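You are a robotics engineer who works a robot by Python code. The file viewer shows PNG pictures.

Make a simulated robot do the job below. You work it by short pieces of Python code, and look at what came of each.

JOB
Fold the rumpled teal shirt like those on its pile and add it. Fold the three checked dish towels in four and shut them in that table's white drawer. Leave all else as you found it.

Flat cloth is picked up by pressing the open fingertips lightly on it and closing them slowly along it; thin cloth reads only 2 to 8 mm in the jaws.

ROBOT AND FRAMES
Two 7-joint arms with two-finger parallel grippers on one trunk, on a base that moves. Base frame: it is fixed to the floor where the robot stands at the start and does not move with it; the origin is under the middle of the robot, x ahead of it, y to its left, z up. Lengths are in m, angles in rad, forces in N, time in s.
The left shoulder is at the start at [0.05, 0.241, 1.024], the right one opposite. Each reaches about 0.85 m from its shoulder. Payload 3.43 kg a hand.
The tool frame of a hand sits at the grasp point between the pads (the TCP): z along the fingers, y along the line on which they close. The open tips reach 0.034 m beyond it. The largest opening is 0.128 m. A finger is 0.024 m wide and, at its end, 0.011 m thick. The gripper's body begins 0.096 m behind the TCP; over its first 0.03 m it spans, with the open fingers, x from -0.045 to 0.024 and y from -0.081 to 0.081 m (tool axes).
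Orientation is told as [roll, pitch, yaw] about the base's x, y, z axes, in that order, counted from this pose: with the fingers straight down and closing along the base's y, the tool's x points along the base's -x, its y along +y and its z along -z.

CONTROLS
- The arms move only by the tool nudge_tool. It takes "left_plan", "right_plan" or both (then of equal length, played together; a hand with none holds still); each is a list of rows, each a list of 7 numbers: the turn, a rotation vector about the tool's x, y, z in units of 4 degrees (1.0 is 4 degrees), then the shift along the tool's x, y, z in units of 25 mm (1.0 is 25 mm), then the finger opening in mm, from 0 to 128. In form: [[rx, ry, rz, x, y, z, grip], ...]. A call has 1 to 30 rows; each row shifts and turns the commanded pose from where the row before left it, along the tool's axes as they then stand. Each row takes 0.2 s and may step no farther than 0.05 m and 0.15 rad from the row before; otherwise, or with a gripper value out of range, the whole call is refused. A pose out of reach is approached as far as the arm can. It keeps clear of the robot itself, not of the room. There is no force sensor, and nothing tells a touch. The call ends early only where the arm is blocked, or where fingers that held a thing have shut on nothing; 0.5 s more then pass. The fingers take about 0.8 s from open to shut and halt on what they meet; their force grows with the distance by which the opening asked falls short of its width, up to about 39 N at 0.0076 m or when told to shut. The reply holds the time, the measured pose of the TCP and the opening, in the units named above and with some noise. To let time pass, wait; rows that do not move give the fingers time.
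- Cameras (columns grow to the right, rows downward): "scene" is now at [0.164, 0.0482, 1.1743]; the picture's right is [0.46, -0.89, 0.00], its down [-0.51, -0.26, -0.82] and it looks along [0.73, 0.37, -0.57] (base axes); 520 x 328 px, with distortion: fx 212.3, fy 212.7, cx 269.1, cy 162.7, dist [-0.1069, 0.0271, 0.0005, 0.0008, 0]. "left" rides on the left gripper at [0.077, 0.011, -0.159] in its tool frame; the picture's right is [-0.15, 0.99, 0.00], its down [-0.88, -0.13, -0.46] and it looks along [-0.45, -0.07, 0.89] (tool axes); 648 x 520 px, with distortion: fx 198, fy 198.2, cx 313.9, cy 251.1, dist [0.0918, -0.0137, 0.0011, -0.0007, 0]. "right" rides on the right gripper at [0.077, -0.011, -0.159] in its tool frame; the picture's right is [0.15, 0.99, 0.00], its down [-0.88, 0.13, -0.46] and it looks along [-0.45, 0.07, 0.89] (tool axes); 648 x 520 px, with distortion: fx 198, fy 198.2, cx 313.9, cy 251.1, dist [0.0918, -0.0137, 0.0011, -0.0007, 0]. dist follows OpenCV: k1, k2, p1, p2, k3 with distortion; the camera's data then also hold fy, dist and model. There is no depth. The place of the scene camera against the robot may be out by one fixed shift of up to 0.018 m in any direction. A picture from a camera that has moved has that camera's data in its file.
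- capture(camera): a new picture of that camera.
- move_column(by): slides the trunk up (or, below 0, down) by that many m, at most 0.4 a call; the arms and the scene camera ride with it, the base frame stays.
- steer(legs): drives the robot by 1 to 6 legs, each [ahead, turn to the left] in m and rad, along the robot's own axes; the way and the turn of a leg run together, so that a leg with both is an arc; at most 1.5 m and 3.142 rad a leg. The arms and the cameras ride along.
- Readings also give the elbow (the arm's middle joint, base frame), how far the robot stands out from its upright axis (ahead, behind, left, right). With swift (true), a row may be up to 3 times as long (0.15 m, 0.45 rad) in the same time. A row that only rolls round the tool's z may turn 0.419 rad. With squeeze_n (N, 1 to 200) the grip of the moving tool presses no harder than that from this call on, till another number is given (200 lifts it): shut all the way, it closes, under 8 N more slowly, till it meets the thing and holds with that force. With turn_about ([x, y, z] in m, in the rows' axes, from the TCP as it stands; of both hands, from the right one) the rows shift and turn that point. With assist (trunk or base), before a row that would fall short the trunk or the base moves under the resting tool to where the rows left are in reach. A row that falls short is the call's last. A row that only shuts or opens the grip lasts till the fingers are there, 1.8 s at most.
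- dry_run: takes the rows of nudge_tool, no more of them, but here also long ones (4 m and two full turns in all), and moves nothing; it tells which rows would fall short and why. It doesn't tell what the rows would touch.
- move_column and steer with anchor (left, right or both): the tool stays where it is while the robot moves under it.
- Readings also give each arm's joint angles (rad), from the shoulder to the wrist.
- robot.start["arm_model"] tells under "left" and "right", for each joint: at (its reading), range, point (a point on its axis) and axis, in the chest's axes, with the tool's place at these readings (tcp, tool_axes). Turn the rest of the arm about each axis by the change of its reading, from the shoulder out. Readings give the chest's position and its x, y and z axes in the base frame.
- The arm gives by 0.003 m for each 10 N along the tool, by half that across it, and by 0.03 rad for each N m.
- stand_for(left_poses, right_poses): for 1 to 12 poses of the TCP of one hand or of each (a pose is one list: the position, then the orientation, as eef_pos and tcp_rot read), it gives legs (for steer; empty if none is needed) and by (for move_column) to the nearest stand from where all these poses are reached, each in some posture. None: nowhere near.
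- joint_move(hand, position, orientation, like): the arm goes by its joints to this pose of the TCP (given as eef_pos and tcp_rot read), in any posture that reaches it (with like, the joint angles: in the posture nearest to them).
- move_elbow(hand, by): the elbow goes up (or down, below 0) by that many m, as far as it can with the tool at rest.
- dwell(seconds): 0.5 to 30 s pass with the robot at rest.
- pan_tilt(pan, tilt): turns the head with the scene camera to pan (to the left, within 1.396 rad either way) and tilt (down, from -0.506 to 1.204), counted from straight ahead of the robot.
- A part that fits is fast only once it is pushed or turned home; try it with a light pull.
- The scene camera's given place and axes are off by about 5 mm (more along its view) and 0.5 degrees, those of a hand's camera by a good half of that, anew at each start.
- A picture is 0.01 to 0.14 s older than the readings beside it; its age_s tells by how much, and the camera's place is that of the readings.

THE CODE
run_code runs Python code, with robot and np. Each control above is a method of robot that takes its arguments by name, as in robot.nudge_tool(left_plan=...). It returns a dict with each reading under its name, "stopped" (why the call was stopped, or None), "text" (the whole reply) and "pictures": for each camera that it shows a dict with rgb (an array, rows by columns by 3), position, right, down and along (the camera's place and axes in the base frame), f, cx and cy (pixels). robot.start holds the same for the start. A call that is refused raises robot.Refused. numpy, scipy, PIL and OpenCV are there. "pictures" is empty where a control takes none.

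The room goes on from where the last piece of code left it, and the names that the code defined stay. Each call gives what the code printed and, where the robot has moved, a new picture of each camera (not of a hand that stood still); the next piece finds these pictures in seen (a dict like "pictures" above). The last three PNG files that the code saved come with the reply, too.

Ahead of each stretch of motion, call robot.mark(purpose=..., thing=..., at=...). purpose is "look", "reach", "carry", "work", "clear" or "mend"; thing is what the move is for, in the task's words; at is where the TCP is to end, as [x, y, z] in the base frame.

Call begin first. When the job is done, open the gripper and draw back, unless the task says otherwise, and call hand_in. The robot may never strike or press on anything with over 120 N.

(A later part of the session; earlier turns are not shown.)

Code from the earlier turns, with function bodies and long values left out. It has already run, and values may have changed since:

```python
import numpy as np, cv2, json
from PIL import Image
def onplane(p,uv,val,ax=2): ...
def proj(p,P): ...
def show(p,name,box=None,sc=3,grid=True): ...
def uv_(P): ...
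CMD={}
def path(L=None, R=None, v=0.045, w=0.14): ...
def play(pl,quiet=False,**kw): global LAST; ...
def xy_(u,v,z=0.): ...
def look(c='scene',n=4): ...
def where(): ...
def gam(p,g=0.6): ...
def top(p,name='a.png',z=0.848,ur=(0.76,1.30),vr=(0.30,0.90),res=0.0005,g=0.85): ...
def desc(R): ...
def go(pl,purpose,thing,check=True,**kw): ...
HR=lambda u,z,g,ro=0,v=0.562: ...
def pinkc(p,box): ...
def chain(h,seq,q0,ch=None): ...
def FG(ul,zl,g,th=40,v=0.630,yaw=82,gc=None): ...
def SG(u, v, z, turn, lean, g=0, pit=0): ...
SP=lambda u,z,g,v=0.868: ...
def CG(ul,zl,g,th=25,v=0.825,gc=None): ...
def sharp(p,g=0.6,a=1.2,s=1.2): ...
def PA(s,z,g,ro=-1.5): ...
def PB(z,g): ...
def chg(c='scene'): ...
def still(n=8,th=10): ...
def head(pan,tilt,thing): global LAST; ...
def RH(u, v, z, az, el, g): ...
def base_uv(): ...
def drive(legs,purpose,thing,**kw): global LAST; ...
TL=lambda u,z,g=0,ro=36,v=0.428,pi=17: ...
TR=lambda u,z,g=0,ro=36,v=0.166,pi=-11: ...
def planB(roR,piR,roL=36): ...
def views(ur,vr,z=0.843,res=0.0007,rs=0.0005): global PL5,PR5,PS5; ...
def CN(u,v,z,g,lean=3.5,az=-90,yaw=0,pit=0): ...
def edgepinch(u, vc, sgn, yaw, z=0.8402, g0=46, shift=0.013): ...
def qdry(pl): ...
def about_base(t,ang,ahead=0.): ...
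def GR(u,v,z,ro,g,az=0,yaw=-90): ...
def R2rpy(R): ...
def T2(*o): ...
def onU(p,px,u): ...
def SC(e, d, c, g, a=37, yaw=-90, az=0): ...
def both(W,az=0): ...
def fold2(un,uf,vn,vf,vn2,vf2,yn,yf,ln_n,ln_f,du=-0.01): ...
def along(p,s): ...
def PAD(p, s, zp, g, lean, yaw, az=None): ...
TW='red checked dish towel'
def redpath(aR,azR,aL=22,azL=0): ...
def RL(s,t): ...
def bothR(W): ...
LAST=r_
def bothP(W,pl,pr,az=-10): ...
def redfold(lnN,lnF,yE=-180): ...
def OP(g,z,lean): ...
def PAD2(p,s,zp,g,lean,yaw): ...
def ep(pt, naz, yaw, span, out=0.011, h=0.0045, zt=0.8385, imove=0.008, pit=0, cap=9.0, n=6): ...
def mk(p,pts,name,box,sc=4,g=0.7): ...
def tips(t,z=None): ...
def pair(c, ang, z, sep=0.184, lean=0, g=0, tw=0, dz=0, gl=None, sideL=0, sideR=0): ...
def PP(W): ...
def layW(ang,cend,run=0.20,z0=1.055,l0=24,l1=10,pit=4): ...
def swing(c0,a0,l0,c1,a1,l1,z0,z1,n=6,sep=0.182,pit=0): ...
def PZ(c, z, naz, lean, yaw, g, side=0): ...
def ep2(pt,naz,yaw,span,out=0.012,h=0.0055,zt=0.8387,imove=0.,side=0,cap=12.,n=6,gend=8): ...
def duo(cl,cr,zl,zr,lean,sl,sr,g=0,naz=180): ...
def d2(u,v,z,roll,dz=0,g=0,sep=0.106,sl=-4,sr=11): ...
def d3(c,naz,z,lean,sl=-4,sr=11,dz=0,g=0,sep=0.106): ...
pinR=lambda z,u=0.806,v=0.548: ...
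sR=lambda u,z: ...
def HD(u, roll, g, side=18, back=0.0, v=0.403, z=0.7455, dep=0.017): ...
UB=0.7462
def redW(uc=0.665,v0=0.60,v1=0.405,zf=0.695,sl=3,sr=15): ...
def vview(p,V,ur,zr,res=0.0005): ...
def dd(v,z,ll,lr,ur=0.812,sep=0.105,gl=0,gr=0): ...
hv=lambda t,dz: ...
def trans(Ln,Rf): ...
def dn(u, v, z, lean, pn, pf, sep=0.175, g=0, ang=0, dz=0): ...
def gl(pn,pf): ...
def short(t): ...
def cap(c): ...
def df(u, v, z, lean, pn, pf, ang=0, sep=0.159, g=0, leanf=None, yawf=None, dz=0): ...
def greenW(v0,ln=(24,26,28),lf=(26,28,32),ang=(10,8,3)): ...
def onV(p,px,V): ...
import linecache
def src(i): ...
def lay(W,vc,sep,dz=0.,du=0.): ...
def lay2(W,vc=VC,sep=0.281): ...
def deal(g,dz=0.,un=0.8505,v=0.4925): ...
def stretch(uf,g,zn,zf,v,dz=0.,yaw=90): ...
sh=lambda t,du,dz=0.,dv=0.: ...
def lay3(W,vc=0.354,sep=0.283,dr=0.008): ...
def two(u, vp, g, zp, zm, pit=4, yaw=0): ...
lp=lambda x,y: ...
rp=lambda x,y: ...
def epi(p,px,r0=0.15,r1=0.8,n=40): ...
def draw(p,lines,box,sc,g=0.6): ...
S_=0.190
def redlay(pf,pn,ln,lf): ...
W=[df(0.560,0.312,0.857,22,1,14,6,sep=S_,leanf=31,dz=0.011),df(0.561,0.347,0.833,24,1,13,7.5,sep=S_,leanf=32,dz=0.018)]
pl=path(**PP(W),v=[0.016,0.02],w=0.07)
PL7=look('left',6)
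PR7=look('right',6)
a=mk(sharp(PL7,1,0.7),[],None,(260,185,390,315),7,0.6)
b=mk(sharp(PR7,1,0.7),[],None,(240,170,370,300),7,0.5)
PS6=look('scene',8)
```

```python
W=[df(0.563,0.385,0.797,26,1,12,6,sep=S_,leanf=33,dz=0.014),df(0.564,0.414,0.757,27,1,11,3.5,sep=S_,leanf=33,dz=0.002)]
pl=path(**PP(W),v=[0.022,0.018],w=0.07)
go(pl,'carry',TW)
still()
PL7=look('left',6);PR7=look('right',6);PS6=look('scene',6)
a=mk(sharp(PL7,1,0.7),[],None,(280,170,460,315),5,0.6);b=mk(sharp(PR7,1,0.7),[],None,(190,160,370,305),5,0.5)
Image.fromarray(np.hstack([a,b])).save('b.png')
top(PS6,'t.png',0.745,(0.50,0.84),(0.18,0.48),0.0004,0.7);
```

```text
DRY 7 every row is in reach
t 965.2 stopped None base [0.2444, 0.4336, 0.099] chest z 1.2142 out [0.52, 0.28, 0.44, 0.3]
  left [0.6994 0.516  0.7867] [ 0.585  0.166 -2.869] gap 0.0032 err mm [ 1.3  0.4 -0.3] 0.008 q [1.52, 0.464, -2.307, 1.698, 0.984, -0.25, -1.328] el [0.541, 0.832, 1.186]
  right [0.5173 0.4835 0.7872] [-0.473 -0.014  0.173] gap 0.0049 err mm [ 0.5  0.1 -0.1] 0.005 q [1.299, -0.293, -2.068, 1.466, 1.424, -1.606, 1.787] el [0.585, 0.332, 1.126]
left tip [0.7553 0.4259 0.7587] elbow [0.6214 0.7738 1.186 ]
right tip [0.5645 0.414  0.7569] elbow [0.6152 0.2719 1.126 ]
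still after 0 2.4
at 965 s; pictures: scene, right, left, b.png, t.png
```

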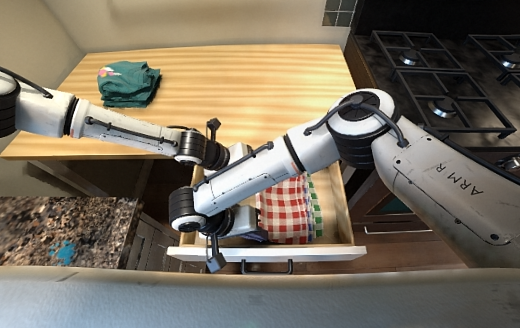

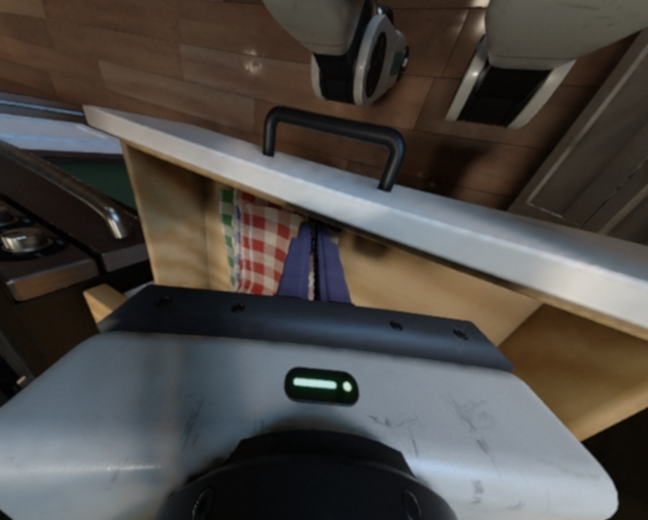

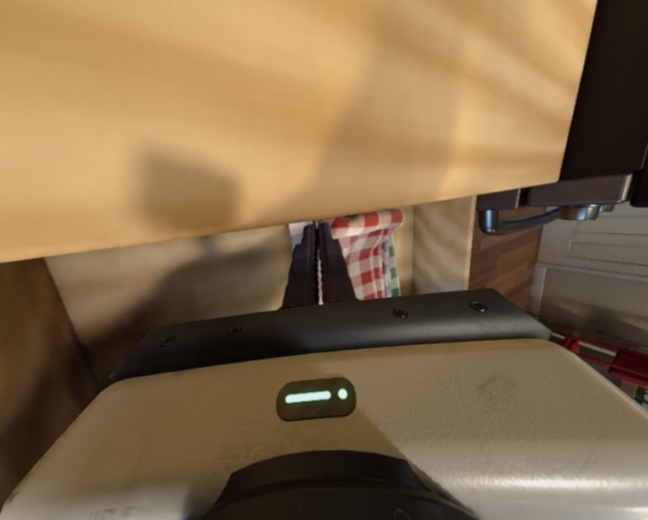

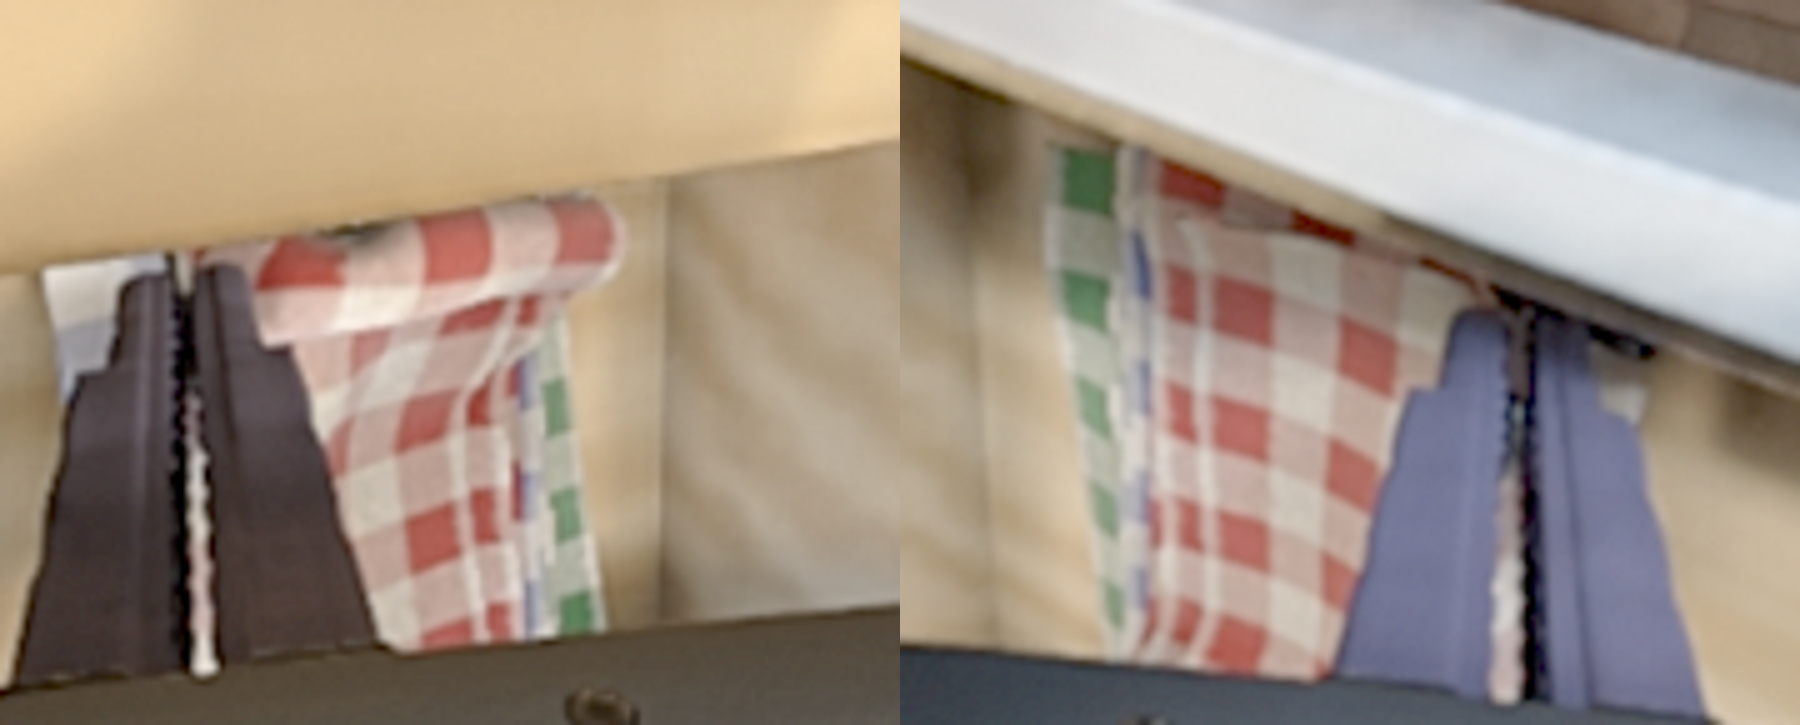

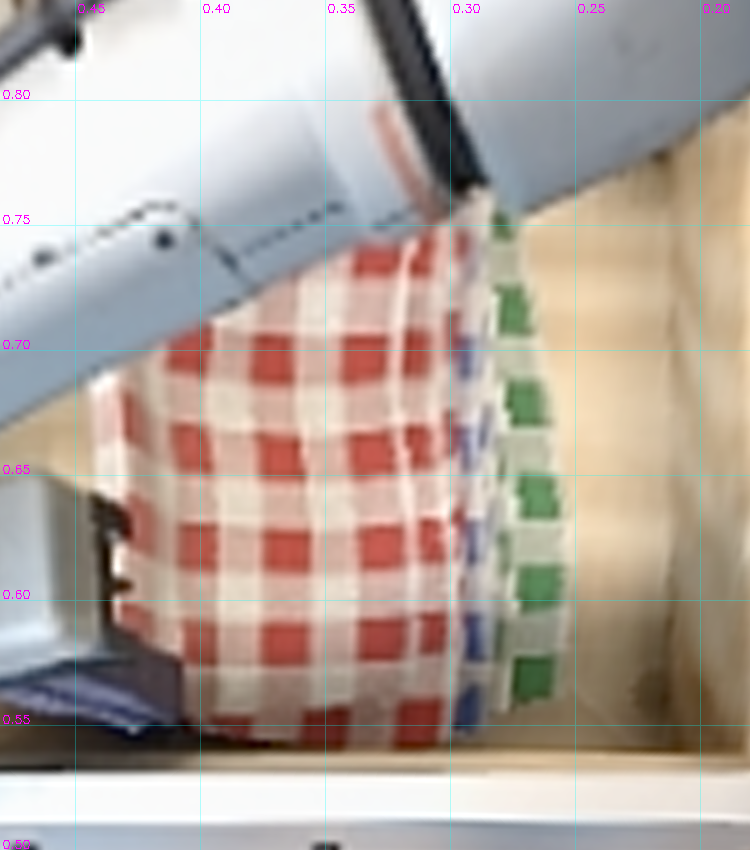

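```python
relR=[df(0.564,0.418,0.767,27,1,11,3.5,sep=S_,leanf=33,g=26),df(0.564,0.434,0.797,25,1,10,3,sep=S_,leanf=30,g=30),df(0.572,0.43,0.872,14,2,9,4,sep=S_-0.01,leanf=18,g=34)]
pl=path(**PP(relR),v=[0.012,0.02,0.03])
go(pl,'clear',TW)
still()
PL7=look('left',6);PR7=look('right',6);PS6=look('scene',6)
a=mk(sharp(PL7,1,0.7),[],None,(250,170,430,315),5,0.6);b=mk(sharp(PR7,1,0.7),[],None,(220,160,400,305),5,0.5)
Image.fromarray(np.hstack([a,b])).save('b.png')
top(PS6,'t.png',0.745,(0.50,0.84),(0.18,0.50),0.0004,0.7);
```

```text
DRY 6 every row is in reach
t 967.2 stopped None base [0.2444, 0.4336, 0.099] chest z 1.2146 out [0.53, 0.28, 0.43, 0.3]
  left [0.6977 0.5248 0.9042] [ 0.319  0.15  -2.923] gap 0.0339 err mm [1.1 0.1 0.3] 0.001 q [1.819, 0.454, -2.168, 1.855, 1.518, -0.714, -1.641] el [0.538, 0.827, 1.274]
  right [0.5243 0.4927 0.9055] [-0.241 -0.035  0.182] gap 0.0328 err mm [ 0.6 -0.2  0.5] 0.005 q [1.524, -0.084, -1.792, 1.834, 1.499, -1.614, 1.85] el [0.619, 0.274, 1.196]
left tip [0.7527 0.4425 0.8723] elbow [0.6179 0.7692 1.274 ]
right tip [0.5727 0.4299 0.8725] elbow [0.6433 0.2108 1.196 ]
still after 0 1.9
at 967 s; pictures: scene, right, left, b.png, t.png
```

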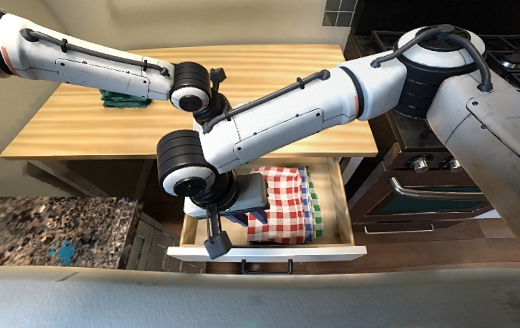

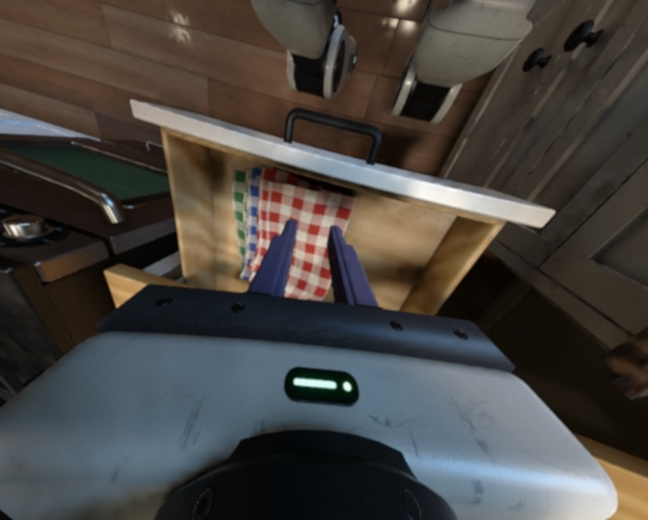

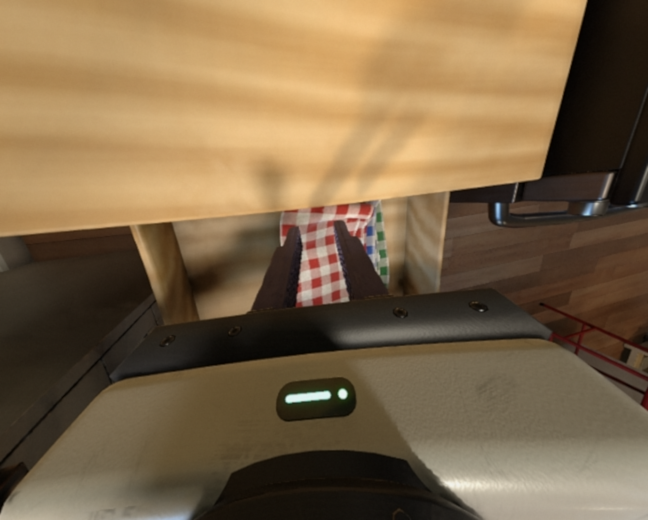

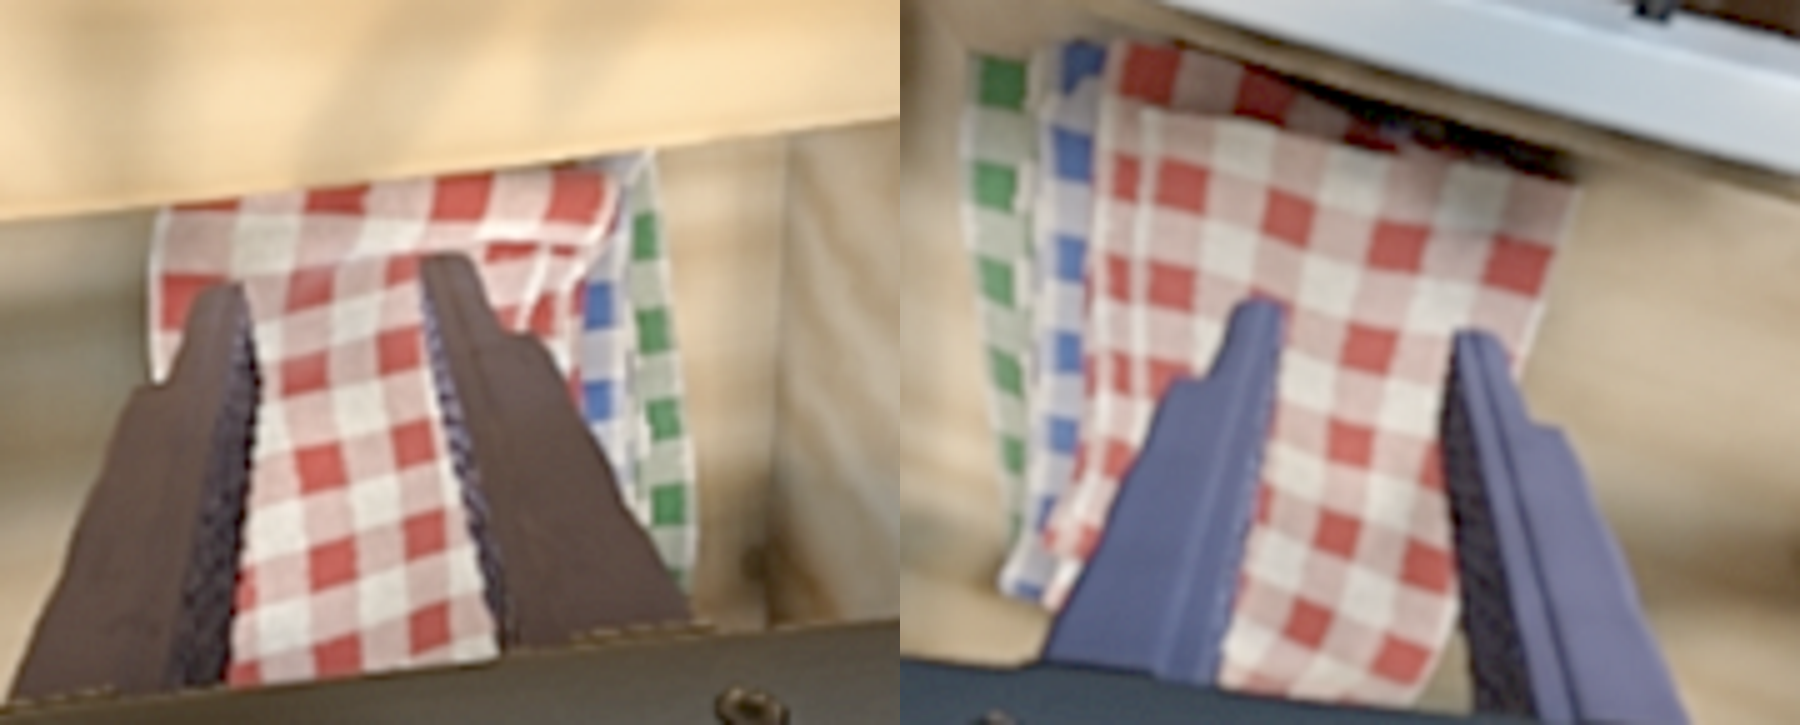

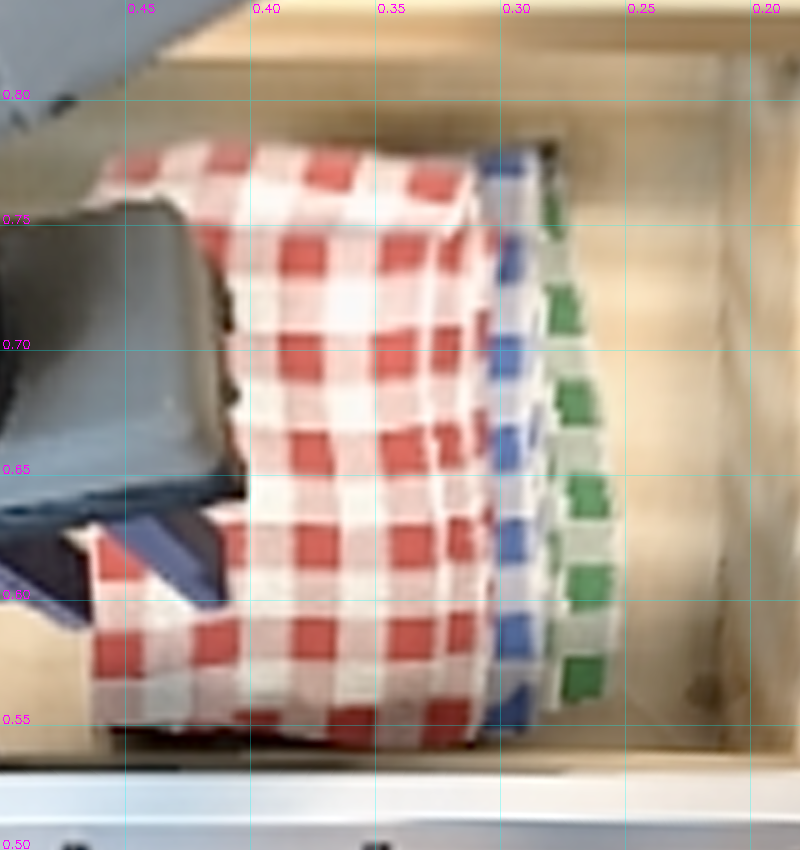

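```python
ims=[]
for z in (0.745,0.76):
    ims.append(np.hstack([top(sharp(p,1,0.6),None,z,(0.62,0.82),(0.26,0.50),0.0005,0.75) for p in (PS6,PL7,PR7)]))
Image.fromarray(np.vstack(ims)).save('a.png')
def spx(u,v,z=0.745): return np.array(proj(PS6,xy_(u,v,z))).ravel()[:2]
for nm,(u,v),lp in (('far corner',(0.767,0.326),(578,195)),('far 2',(0.772,0.368),(462,198)),('row2 c2',(0.737,0.379),(400,272)),('row3',(0.697,0.379),(398,352)),('row4',(0.659,0.376),(412,442))):
    a=spx(u,v);b=(250+lp[0]/5-0.5,170+lp[1]/5-0.5)
    try: print(nm,T2((PS6,a),(PL7,b)))
    except Exception as e: print(e)
```

```text
[0.7588 0.3258 0.7628] [array([ 0.7, -0.6]), array([-1.6,  1.1])]
far corner None
[0.7629 0.367  0.7631] [array([ 0.6, -0.4]), array([-1.3,  0.8])]
far 2 None
[0.7391 0.379  0.7408] [array([-0.,  0.]), array([ 0.1, -0. ])]
row2 c2 None
[0.7064 0.3774 0.7258] [array([ 0.3, -0.2]), array([-0.6,  0.3])]
row3 None
[0.6688 0.3734 0.7223] [array([ 0.6, -0.3]), array([-0.9,  0.5])]
row4 None
at 967 s; pictures: a.png
```

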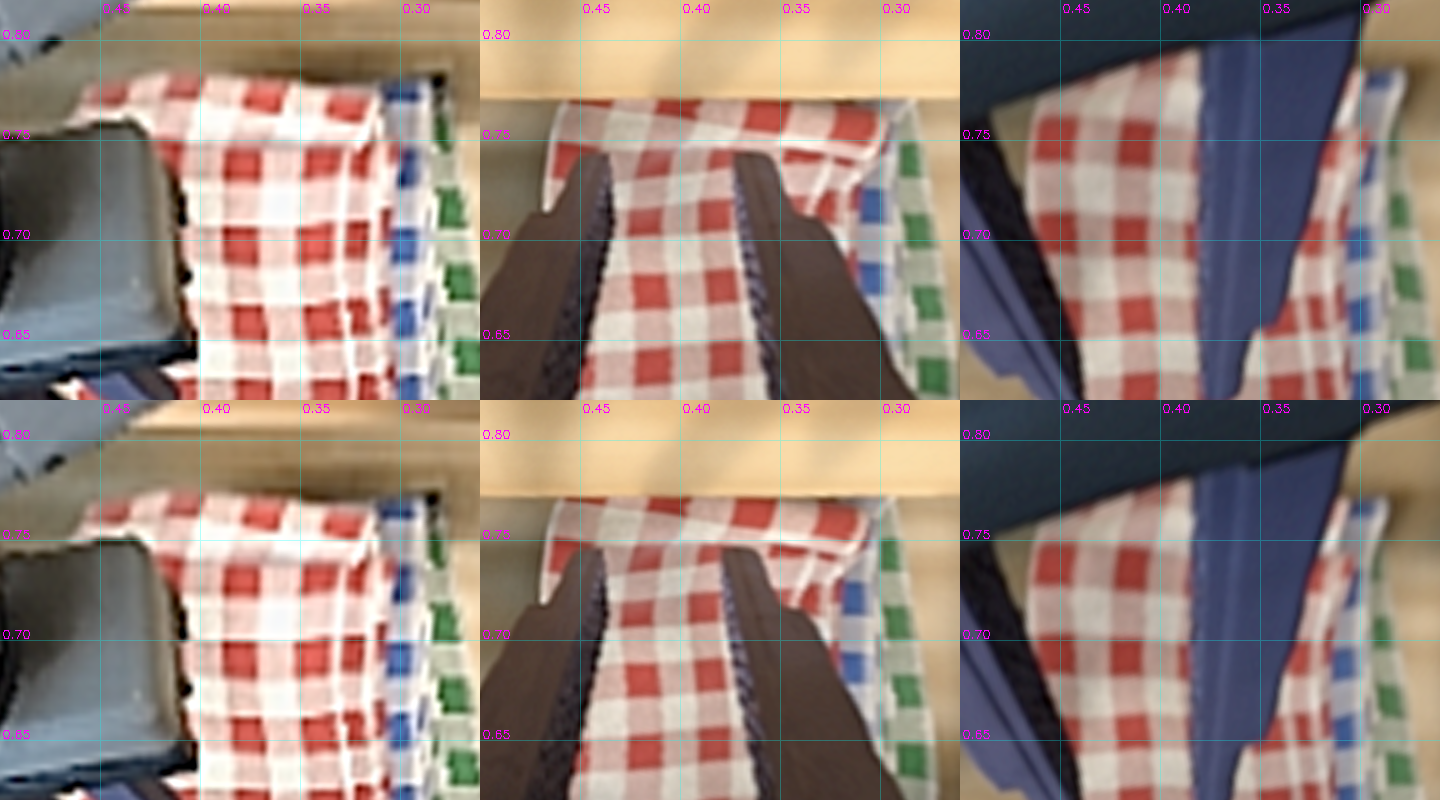

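```python
def SL(u,v,z,p,g,ln=0): return PZ((u,v),z,-90,ln,-180,g,-p)
Lst=[SL(0.722,0.40,0.81,22,52,8),SL(0.722,0.372,0.753,29,58,1),SL(0.755,0.372,0.750,30,58,0),SL(0.784,0.372,0.747,30,58,0),SL(0.762,0.374,0.79,30,58,2),SL(0.735,0.44,0.87,22,50,8)]
for Rw in (PZ((0.56,0.30),0.90,165,6,50,26,14),PZ((0.55,0.26),0.90,165,8,60,26,18)):
    pl=path(L=Lst,R=[Rw]+[None]*5,v=[0.035,0.022,0.012,0.01,0.018,0.035],w=0.14)
    print(len(pl['left']),short(qdry(pl)))
    print('right wrist',uv_(Rw[0]-0.26*Rw[1][:,2])[0].round(3),'cam',uv_(Rw[0]+Rw[1]@np.array([0.077,-0.011,-0.159]))[0].round(3))
for t in Lst: print('left wrist',uv_(t[0]-0.26*t[1][:,2])[0].round(3),'cam',uv_(t[0]+t[1]@np.array([0.077,0.011,-0.159]))[0].round(3))
i=[k for k in range(150,384) if 'code%d'%k in linecache.cache and 'HD(' in src(k) and 'go(' in src(k)]
print(i)
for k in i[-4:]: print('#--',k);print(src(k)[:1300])
```

```text
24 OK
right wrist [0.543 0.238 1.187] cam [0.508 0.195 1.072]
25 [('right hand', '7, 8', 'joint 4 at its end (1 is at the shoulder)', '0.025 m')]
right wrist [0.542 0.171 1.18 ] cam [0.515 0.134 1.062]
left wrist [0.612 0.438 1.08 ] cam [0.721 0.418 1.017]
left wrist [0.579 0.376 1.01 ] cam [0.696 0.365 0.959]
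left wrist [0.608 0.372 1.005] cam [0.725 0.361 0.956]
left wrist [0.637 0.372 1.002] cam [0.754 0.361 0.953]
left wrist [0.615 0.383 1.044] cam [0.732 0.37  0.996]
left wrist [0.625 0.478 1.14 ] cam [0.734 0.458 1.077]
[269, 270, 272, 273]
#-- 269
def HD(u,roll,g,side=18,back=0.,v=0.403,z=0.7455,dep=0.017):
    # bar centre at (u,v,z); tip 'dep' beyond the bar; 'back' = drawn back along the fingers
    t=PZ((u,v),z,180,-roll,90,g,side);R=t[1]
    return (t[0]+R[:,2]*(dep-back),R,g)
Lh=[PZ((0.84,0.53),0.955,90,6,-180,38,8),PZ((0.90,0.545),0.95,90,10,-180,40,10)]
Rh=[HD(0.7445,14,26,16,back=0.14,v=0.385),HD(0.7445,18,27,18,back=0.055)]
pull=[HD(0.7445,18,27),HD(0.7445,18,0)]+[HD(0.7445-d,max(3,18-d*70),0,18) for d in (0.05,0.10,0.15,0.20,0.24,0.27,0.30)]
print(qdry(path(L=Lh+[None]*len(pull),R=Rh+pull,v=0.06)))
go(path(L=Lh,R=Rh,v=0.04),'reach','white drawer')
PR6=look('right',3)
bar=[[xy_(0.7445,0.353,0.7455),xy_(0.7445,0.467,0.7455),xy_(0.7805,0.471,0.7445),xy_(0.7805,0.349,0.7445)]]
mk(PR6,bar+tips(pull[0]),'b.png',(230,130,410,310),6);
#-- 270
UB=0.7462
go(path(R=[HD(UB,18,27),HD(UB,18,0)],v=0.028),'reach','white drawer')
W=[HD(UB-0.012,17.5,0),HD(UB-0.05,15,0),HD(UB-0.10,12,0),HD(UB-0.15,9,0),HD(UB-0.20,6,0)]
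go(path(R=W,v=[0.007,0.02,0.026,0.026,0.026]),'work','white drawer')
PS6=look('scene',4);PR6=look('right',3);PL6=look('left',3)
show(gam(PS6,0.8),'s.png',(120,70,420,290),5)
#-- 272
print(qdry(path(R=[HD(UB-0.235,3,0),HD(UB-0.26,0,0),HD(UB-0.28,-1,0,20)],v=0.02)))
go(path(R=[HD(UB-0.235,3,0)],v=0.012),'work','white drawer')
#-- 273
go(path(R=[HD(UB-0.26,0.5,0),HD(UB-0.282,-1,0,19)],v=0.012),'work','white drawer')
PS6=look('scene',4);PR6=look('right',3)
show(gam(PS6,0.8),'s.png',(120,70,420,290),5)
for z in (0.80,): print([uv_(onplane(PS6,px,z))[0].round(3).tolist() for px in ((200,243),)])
at 967 s; pictures: scene
```

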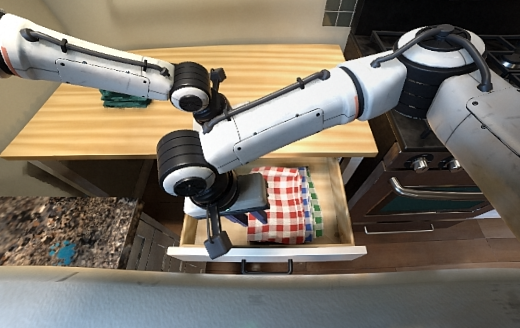

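```python
def SR(u,v,z,p,g,ln=0): return PZ((u,v),z,-90,ln,0,g,-p)
Rst=[SR(0.66,0.395,0.825,17,48,6),SR(0.722,0.372,0.755,28,58,1),SR(0.755,0.372,0.750,30,58,0),SR(0.784,0.372,0.747,30,58,0),SR(0.762,0.374,0.79,30,58,0),SR(0.70,0.385,0.84,20,48,0)]
Lc1=PZ((0.76,0.55),0.94,-90,10,-165,50,-8);Lc2=PZ((0.76,0.64),0.99,-90,4,-145,64,-6)
pl=path(L=[Lc1,Lc2]+[None]*4,R=Rst,v=[0.035,0.028,0.012,0.01,0.018,0.03],w=0.14)
print(len(pl['left']),qdry(pl))
# way on to the handle
Hin=[PZ((0.60,0.41),0.875,165,6,50,28,16),PZ((0.50,0.405),0.86,175,14,82,20,26),PZ((0.468,0.40),0.822,180,15,90,18,28),PZ((0.469,0.40),0.765,180,6,90,18,25),HD(UB-0.2755,-1.5,18,19)]
print(short(qdry(path(L=[Lc1,Lc2]+[None]*9,R=Rst+Hin,v=0.06,w=0.3))))
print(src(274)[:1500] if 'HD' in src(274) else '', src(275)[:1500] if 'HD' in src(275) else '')
```

```text
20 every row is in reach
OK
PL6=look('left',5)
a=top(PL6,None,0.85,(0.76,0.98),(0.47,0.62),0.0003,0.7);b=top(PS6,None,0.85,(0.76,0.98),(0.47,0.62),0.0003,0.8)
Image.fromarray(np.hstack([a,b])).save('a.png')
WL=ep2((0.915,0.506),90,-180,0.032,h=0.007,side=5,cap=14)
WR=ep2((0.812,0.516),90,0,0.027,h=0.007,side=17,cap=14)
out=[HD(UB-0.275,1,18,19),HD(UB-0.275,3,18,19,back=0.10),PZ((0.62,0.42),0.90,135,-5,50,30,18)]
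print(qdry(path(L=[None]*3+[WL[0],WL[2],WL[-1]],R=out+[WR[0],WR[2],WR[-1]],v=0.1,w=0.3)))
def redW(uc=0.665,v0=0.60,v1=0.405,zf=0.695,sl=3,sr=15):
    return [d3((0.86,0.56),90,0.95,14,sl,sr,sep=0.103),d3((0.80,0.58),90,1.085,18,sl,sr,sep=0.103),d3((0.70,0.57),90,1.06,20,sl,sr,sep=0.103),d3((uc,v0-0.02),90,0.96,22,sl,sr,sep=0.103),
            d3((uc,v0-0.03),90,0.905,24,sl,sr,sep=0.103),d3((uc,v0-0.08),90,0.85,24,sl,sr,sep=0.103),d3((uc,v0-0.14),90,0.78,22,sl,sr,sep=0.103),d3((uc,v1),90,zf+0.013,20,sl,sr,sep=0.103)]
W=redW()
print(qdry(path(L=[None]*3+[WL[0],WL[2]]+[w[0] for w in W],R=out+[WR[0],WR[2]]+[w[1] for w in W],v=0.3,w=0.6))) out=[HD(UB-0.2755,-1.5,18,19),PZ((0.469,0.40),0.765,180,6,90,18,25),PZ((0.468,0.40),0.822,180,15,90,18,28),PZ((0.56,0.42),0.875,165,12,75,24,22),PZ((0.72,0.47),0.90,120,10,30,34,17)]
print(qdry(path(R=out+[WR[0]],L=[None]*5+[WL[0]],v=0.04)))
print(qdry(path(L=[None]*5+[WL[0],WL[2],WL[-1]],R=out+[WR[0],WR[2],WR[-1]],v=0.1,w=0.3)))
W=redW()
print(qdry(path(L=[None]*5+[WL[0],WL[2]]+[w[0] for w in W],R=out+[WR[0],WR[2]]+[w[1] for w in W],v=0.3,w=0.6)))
at 967 s; pictures: scene
```

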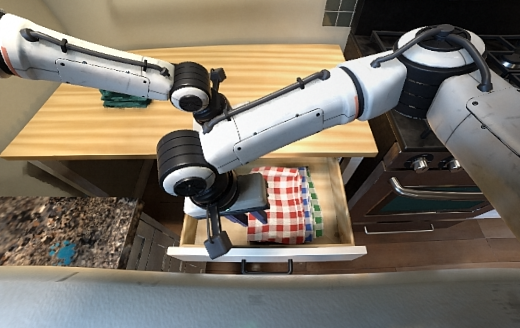

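```python
robot.mark(purpose='work',thing=TW,at=[float(x) for x in Rst[-1][0]])
r_=play(pl);where()
still()
PR7=look('right',6);PS6=look('scene',6);PL7=look('left',6)
Image.fromarray(np.hstack([top(sharp(p,1,0.6),None,0.742,(0.52,0.84),(0.24,0.50),0.0005,0.75) for p in (PS6,PL7,PR7)])).save('a.png')
mk(sharp(PR7,1,0.7),[],'b.png',(220,150,420,305),6,0.6);
```

```text
t 971.8 stopped None base [0.2444, 0.4336, 0.099] chest z 1.2151 out [0.55, 0.28, 0.52, 0.36]
  left [0.6895 0.7125 1.0242] [ 0.061  0.066 -2.426] gap 0.0638 err mm [ 0.1 -0.2  0.3] 0.004 q [2.155, 0.785, -2.192, 1.843, 1.855, -1.236, -1.623] el [0.449, 0.905, 1.333]
  right [0.647  0.4516 0.8724] [ 0.002 -0.353  0.098] gap 0.0478 err mm [ 0.5 -0.2  0.5] 0.005 q [1.571, 0.246, -1.981, 1.979, 1.038, -1.283, 1.883] el [0.627, 0.172, 1.207]
left tip [0.7602 0.6397 0.9903] elbow [0.5371 0.8557 1.333 ]
right tip [0.7006 0.3848 0.8405] elbow [0.641  0.1085 1.207 ]
still after 0 2.0
at 972 s; pictures: scene, right, left, a.png, b.png
```

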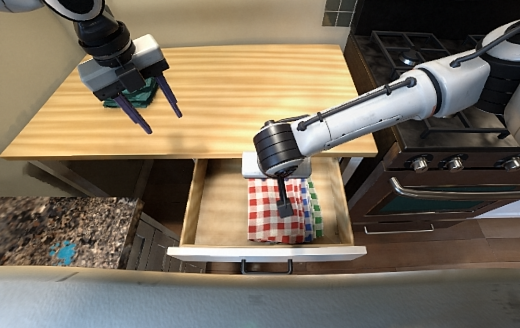

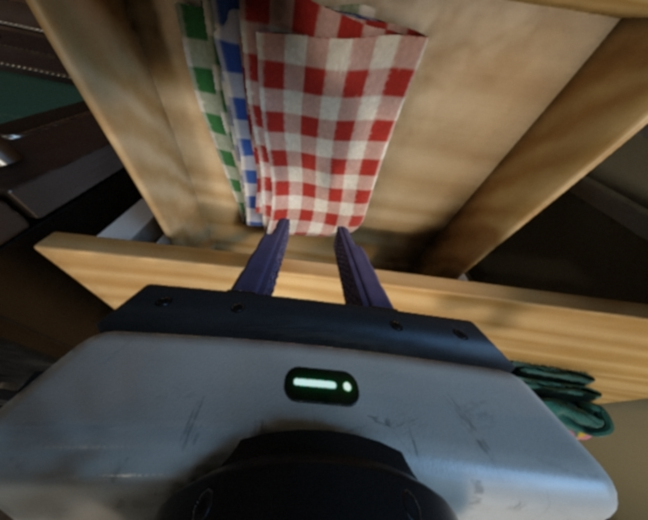

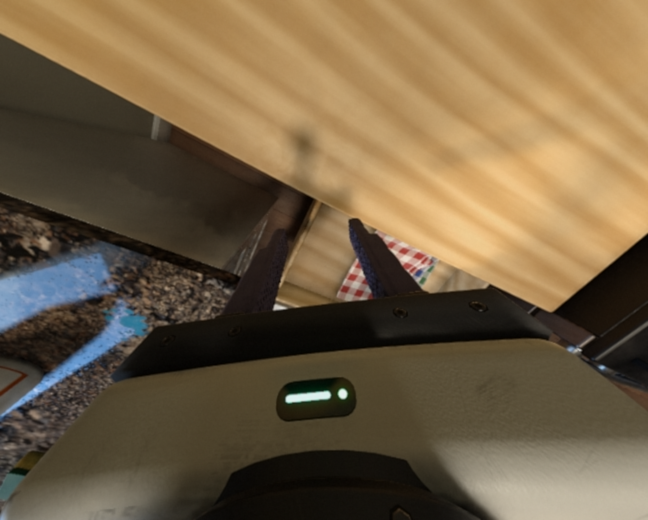

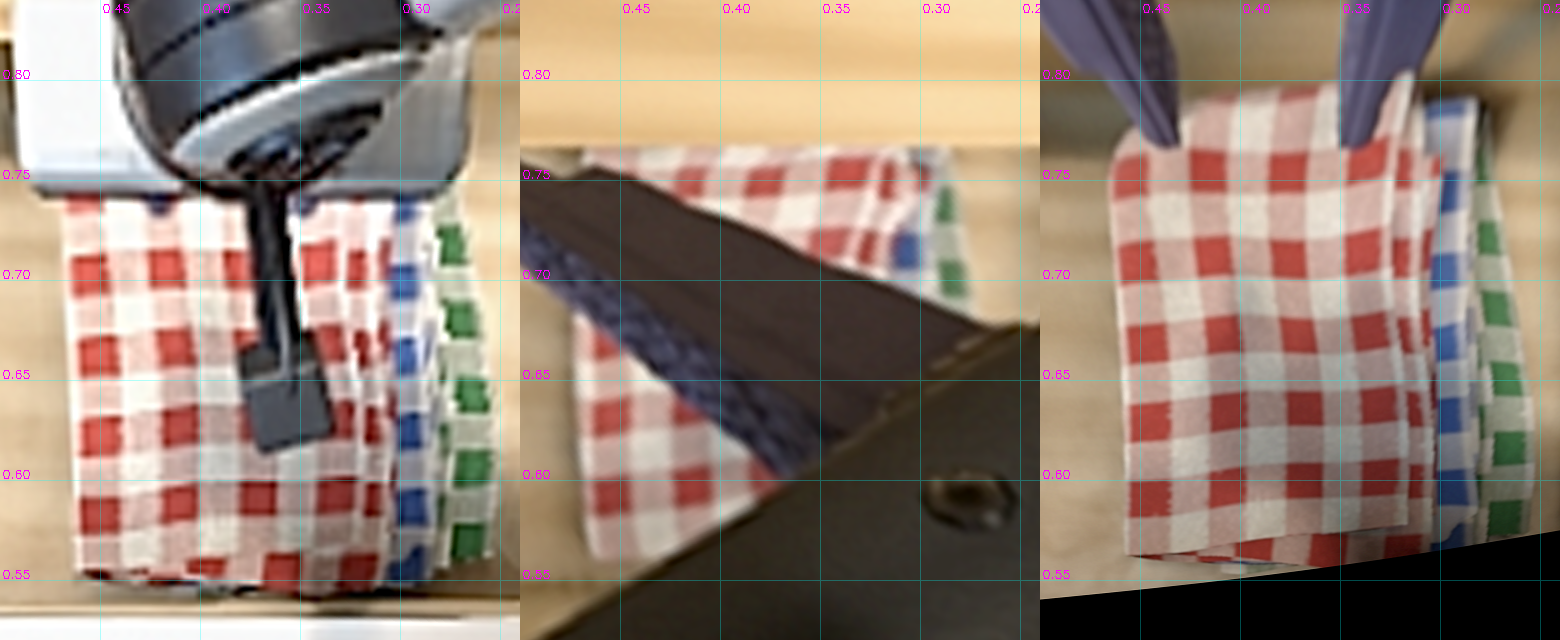

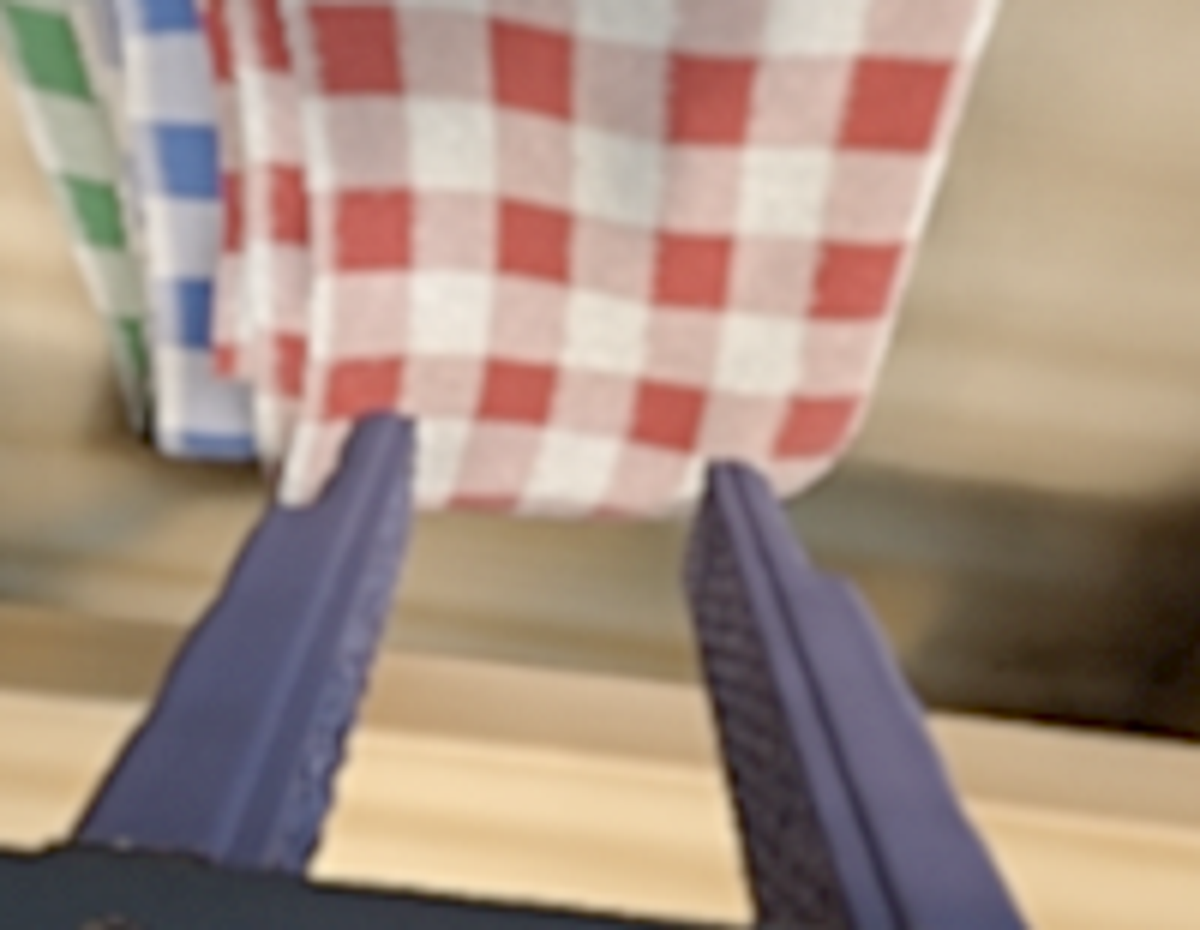

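```python
pl=path(R=Hin[:3],v=[0.04,0.035,0.022],w=0.14)
go(pl,'reach','white drawer')
PR7=look('right',5);PS6=look('scene',6)
ub=UB-0.2755
bar=[[xy_(ub,0.353,0.7455),xy_(ub,0.467,0.7455),xy_(ub+0.036,0.471,0.7445),xy_(ub+0.036,0.349,0.7445)]]
mk(PR7,bar+tips(Hin[-1]),'b.png',(230,130,410,310),6)
top(sharp(PS6,1,0.6),'t.png',0.742,(0.50,0.86),(0.16,0.66),0.0005,0.75);
```

```text
DRY 15 every row is in reach
t 975.4 stopped None base [0.2444, 0.4336, 0.099] chest z 1.2137 out [0.55, 0.28, 0.52, 0.46]
  left [0.6896 0.7125 1.0244] [ 0.061  0.066 -2.424] gap 0.0638 err mm [ 0.2 -0.2  0.5] 0.004 q [2.155, 0.787, -2.187, 1.841, 1.855, -1.241, -1.623] el [0.449, 0.906, 1.331]
  right [0.4356 0.4297 0.8514] [ 0.298 -0.469  1.529] gap 0.0177 err mm [0.5 0.1 0.4] 0.005 q [1.511, 0.562, -2.215, 2.344, 1.127, -0.6, 0.346] el [0.601, 0.074, 1.186]
left tip [0.7603 0.6397 0.9905] elbow [0.5372 0.8566 1.331 ]
right tip [0.4685 0.4    0.8224] elbow [0.6054 0.0136 1.186 ]
at 975 s; pictures: scene, right, b.png, t.png
```

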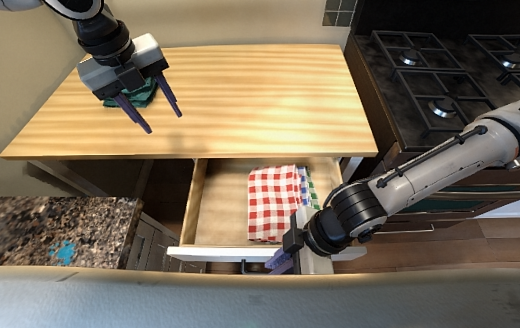

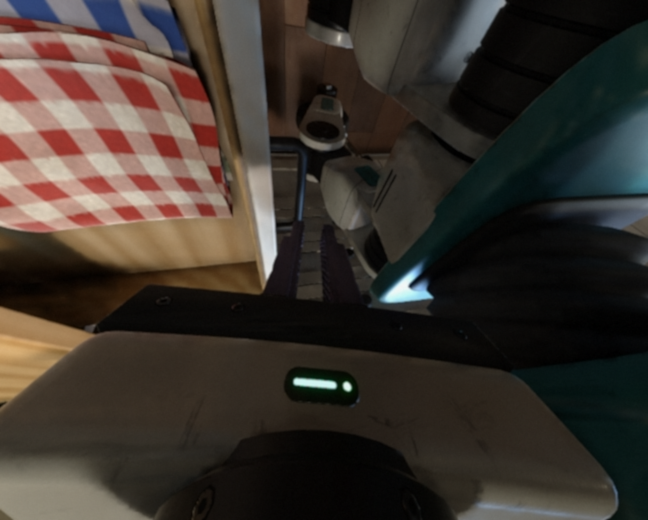

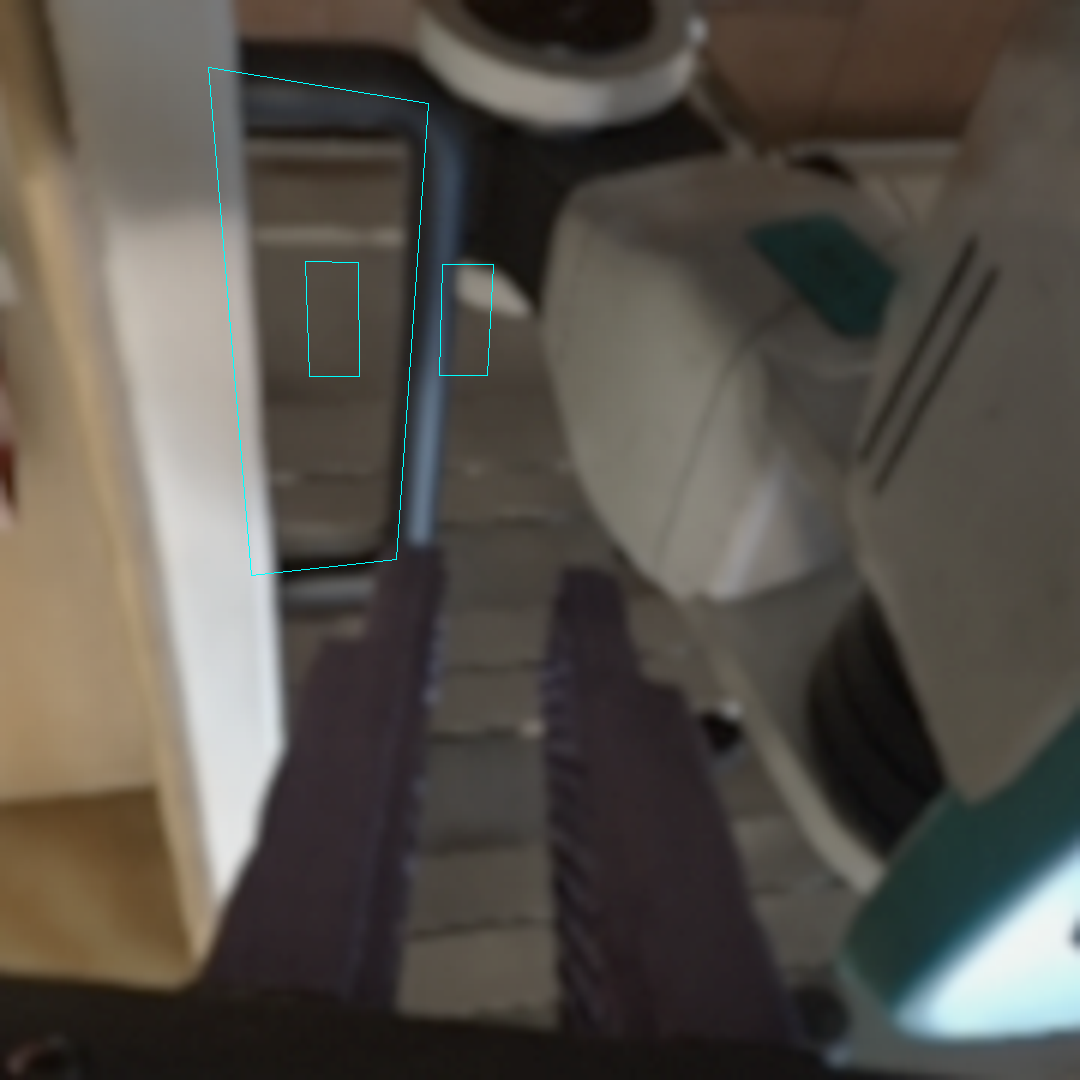

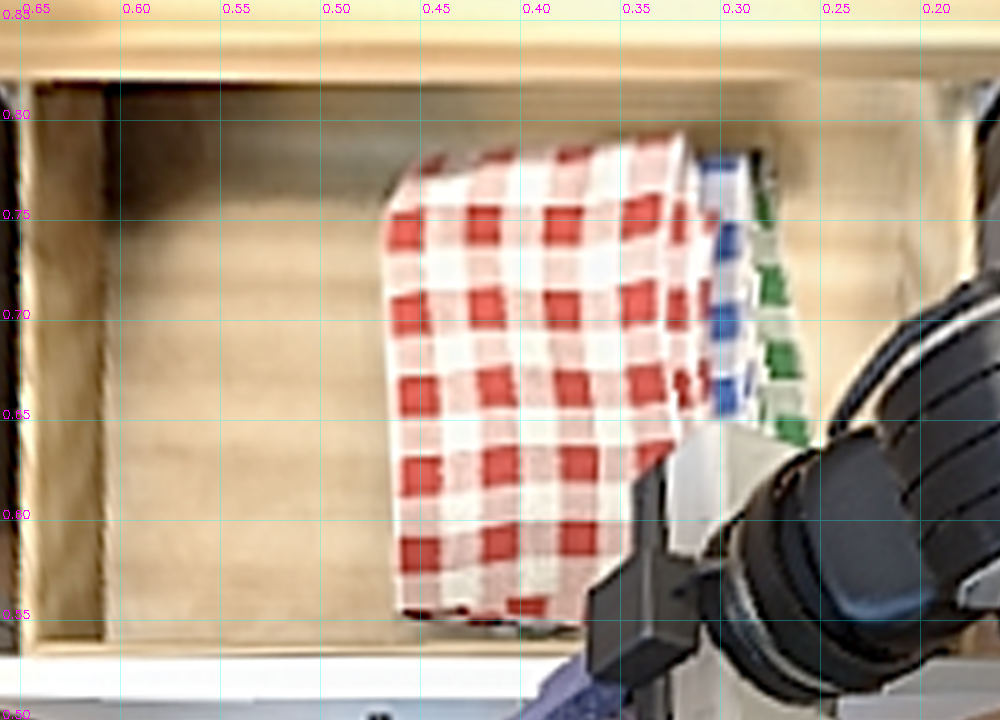

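```python
grab=[PZ((0.468,0.40),0.765,180,6,90,20,25),HD(0.469,-1.5,20,19),HD(0.469,-1.5,0,19)]
push=[HD(0.485,0.3,0),HD(UB-0.235,3,0),HD(UB-0.20,6,0),HD(UB-0.15,9,0),HD(UB-0.10,12,0),HD(UB-0.05,15,0),HD(UB-0.012,17.5,0),HD(UB+0.004,18,0)]
vv=[0.008,0.014,0.02,0.026,0.026,0.026,0.014,0.006]
print(short(qdry(path(R=grab+push,v=[0.02,0.014,0.02]+vv))))
go(path(R=grab,v=[0.02,0.014,0.02]),'reach','white drawer')
print(LAST['right_finger_gap'])
if 0.006<LAST['right_finger_gap']<0.016:
    go(path(R=push,v=vv),'work','white drawer')
    PR7=look('right',5);PS6=look('scene',6)
    bar=[[xy_(UB,0.353,0.7455),xy_(UB,0.467,0.7455),xy_(0.7805,0.471,0.7445),xy_(0.7805,0.349,0.7445)]]
    mk(PR7,bar,'b.png',(200,100,440,320),5)
    show(gam(PS6,0.8),'s.png',(120,70,420,290),4)
    print(uv_(CMD['right'][0]+0.034*CMD['right'][1][:,2])[0])
```

```text
OK
DRY 7 every row is in reach
t 977.5 stopped None base [0.2444, 0.4336, 0.099] chest z 1.2138 out [0.55, 0.28, 0.52, 0.4]
  left [0.6897 0.7125 1.0243] [ 0.061  0.066 -2.426] gap 0.0638 err mm [ 0.3 -0.2  0.4] 0.004 q [2.155, 0.787, -2.187, 1.843, 1.855, -1.241, -1.623] el [0.449, 0.906, 1.331]
  right [0.4292 0.4424 0.7613] [ 0.026 -0.331  1.67 ] gap 0.0116 err mm [ 1.8  0.1 -0.3] 0.008 q [1.197, 0.356, -2.208, 2.21, 0.613, -0.949, 0.614] el [0.597, 0.133, 1.094]
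left tip [0.7604 0.6397 0.9904] elbow [0.5372 0.8566 1.331 ]
right tip [0.4703 0.4084 0.7292] elbow [0.6073 0.0727 1.094 ]
0.0116
DRY 18 every row is in reach
t 981.5 stopped None base [0.2444, 0.4336, 0.099] chest z 1.2145 out [0.54, 0.28, 0.52, 0.38]
  left [0.6887 0.7123 1.025 ] [ 0.061  0.068 -2.426] gap 0.0638 err mm [-0.7 -0.4  1.1] 0.005 q [2.154, 0.787, -2.189, 1.843, 1.855, -1.239, -1.621] el [0.449, 0.906, 1.332]
  right [0.6946 0.4702 0.761 ] [-0.316 -0.304  1.78 ] gap 0.0116 err mm [-7.2  0.   0.1] 0.019 q [1.426, 0.297, -2.201, 1.653, 0.887, -0.611, 0.176] el [0.62, 0.153, 1.16]
left tip [0.7595 0.6396 0.9911] elbow [0.5372 0.8566 1.332 ]
right tip [0.7475 0.4093 0.7302] elbow [0.6322 0.0903 1.16  ]
[0.7552 0.4083 0.7301]
at 982 s; pictures: scene, right, b.png, s.png
```

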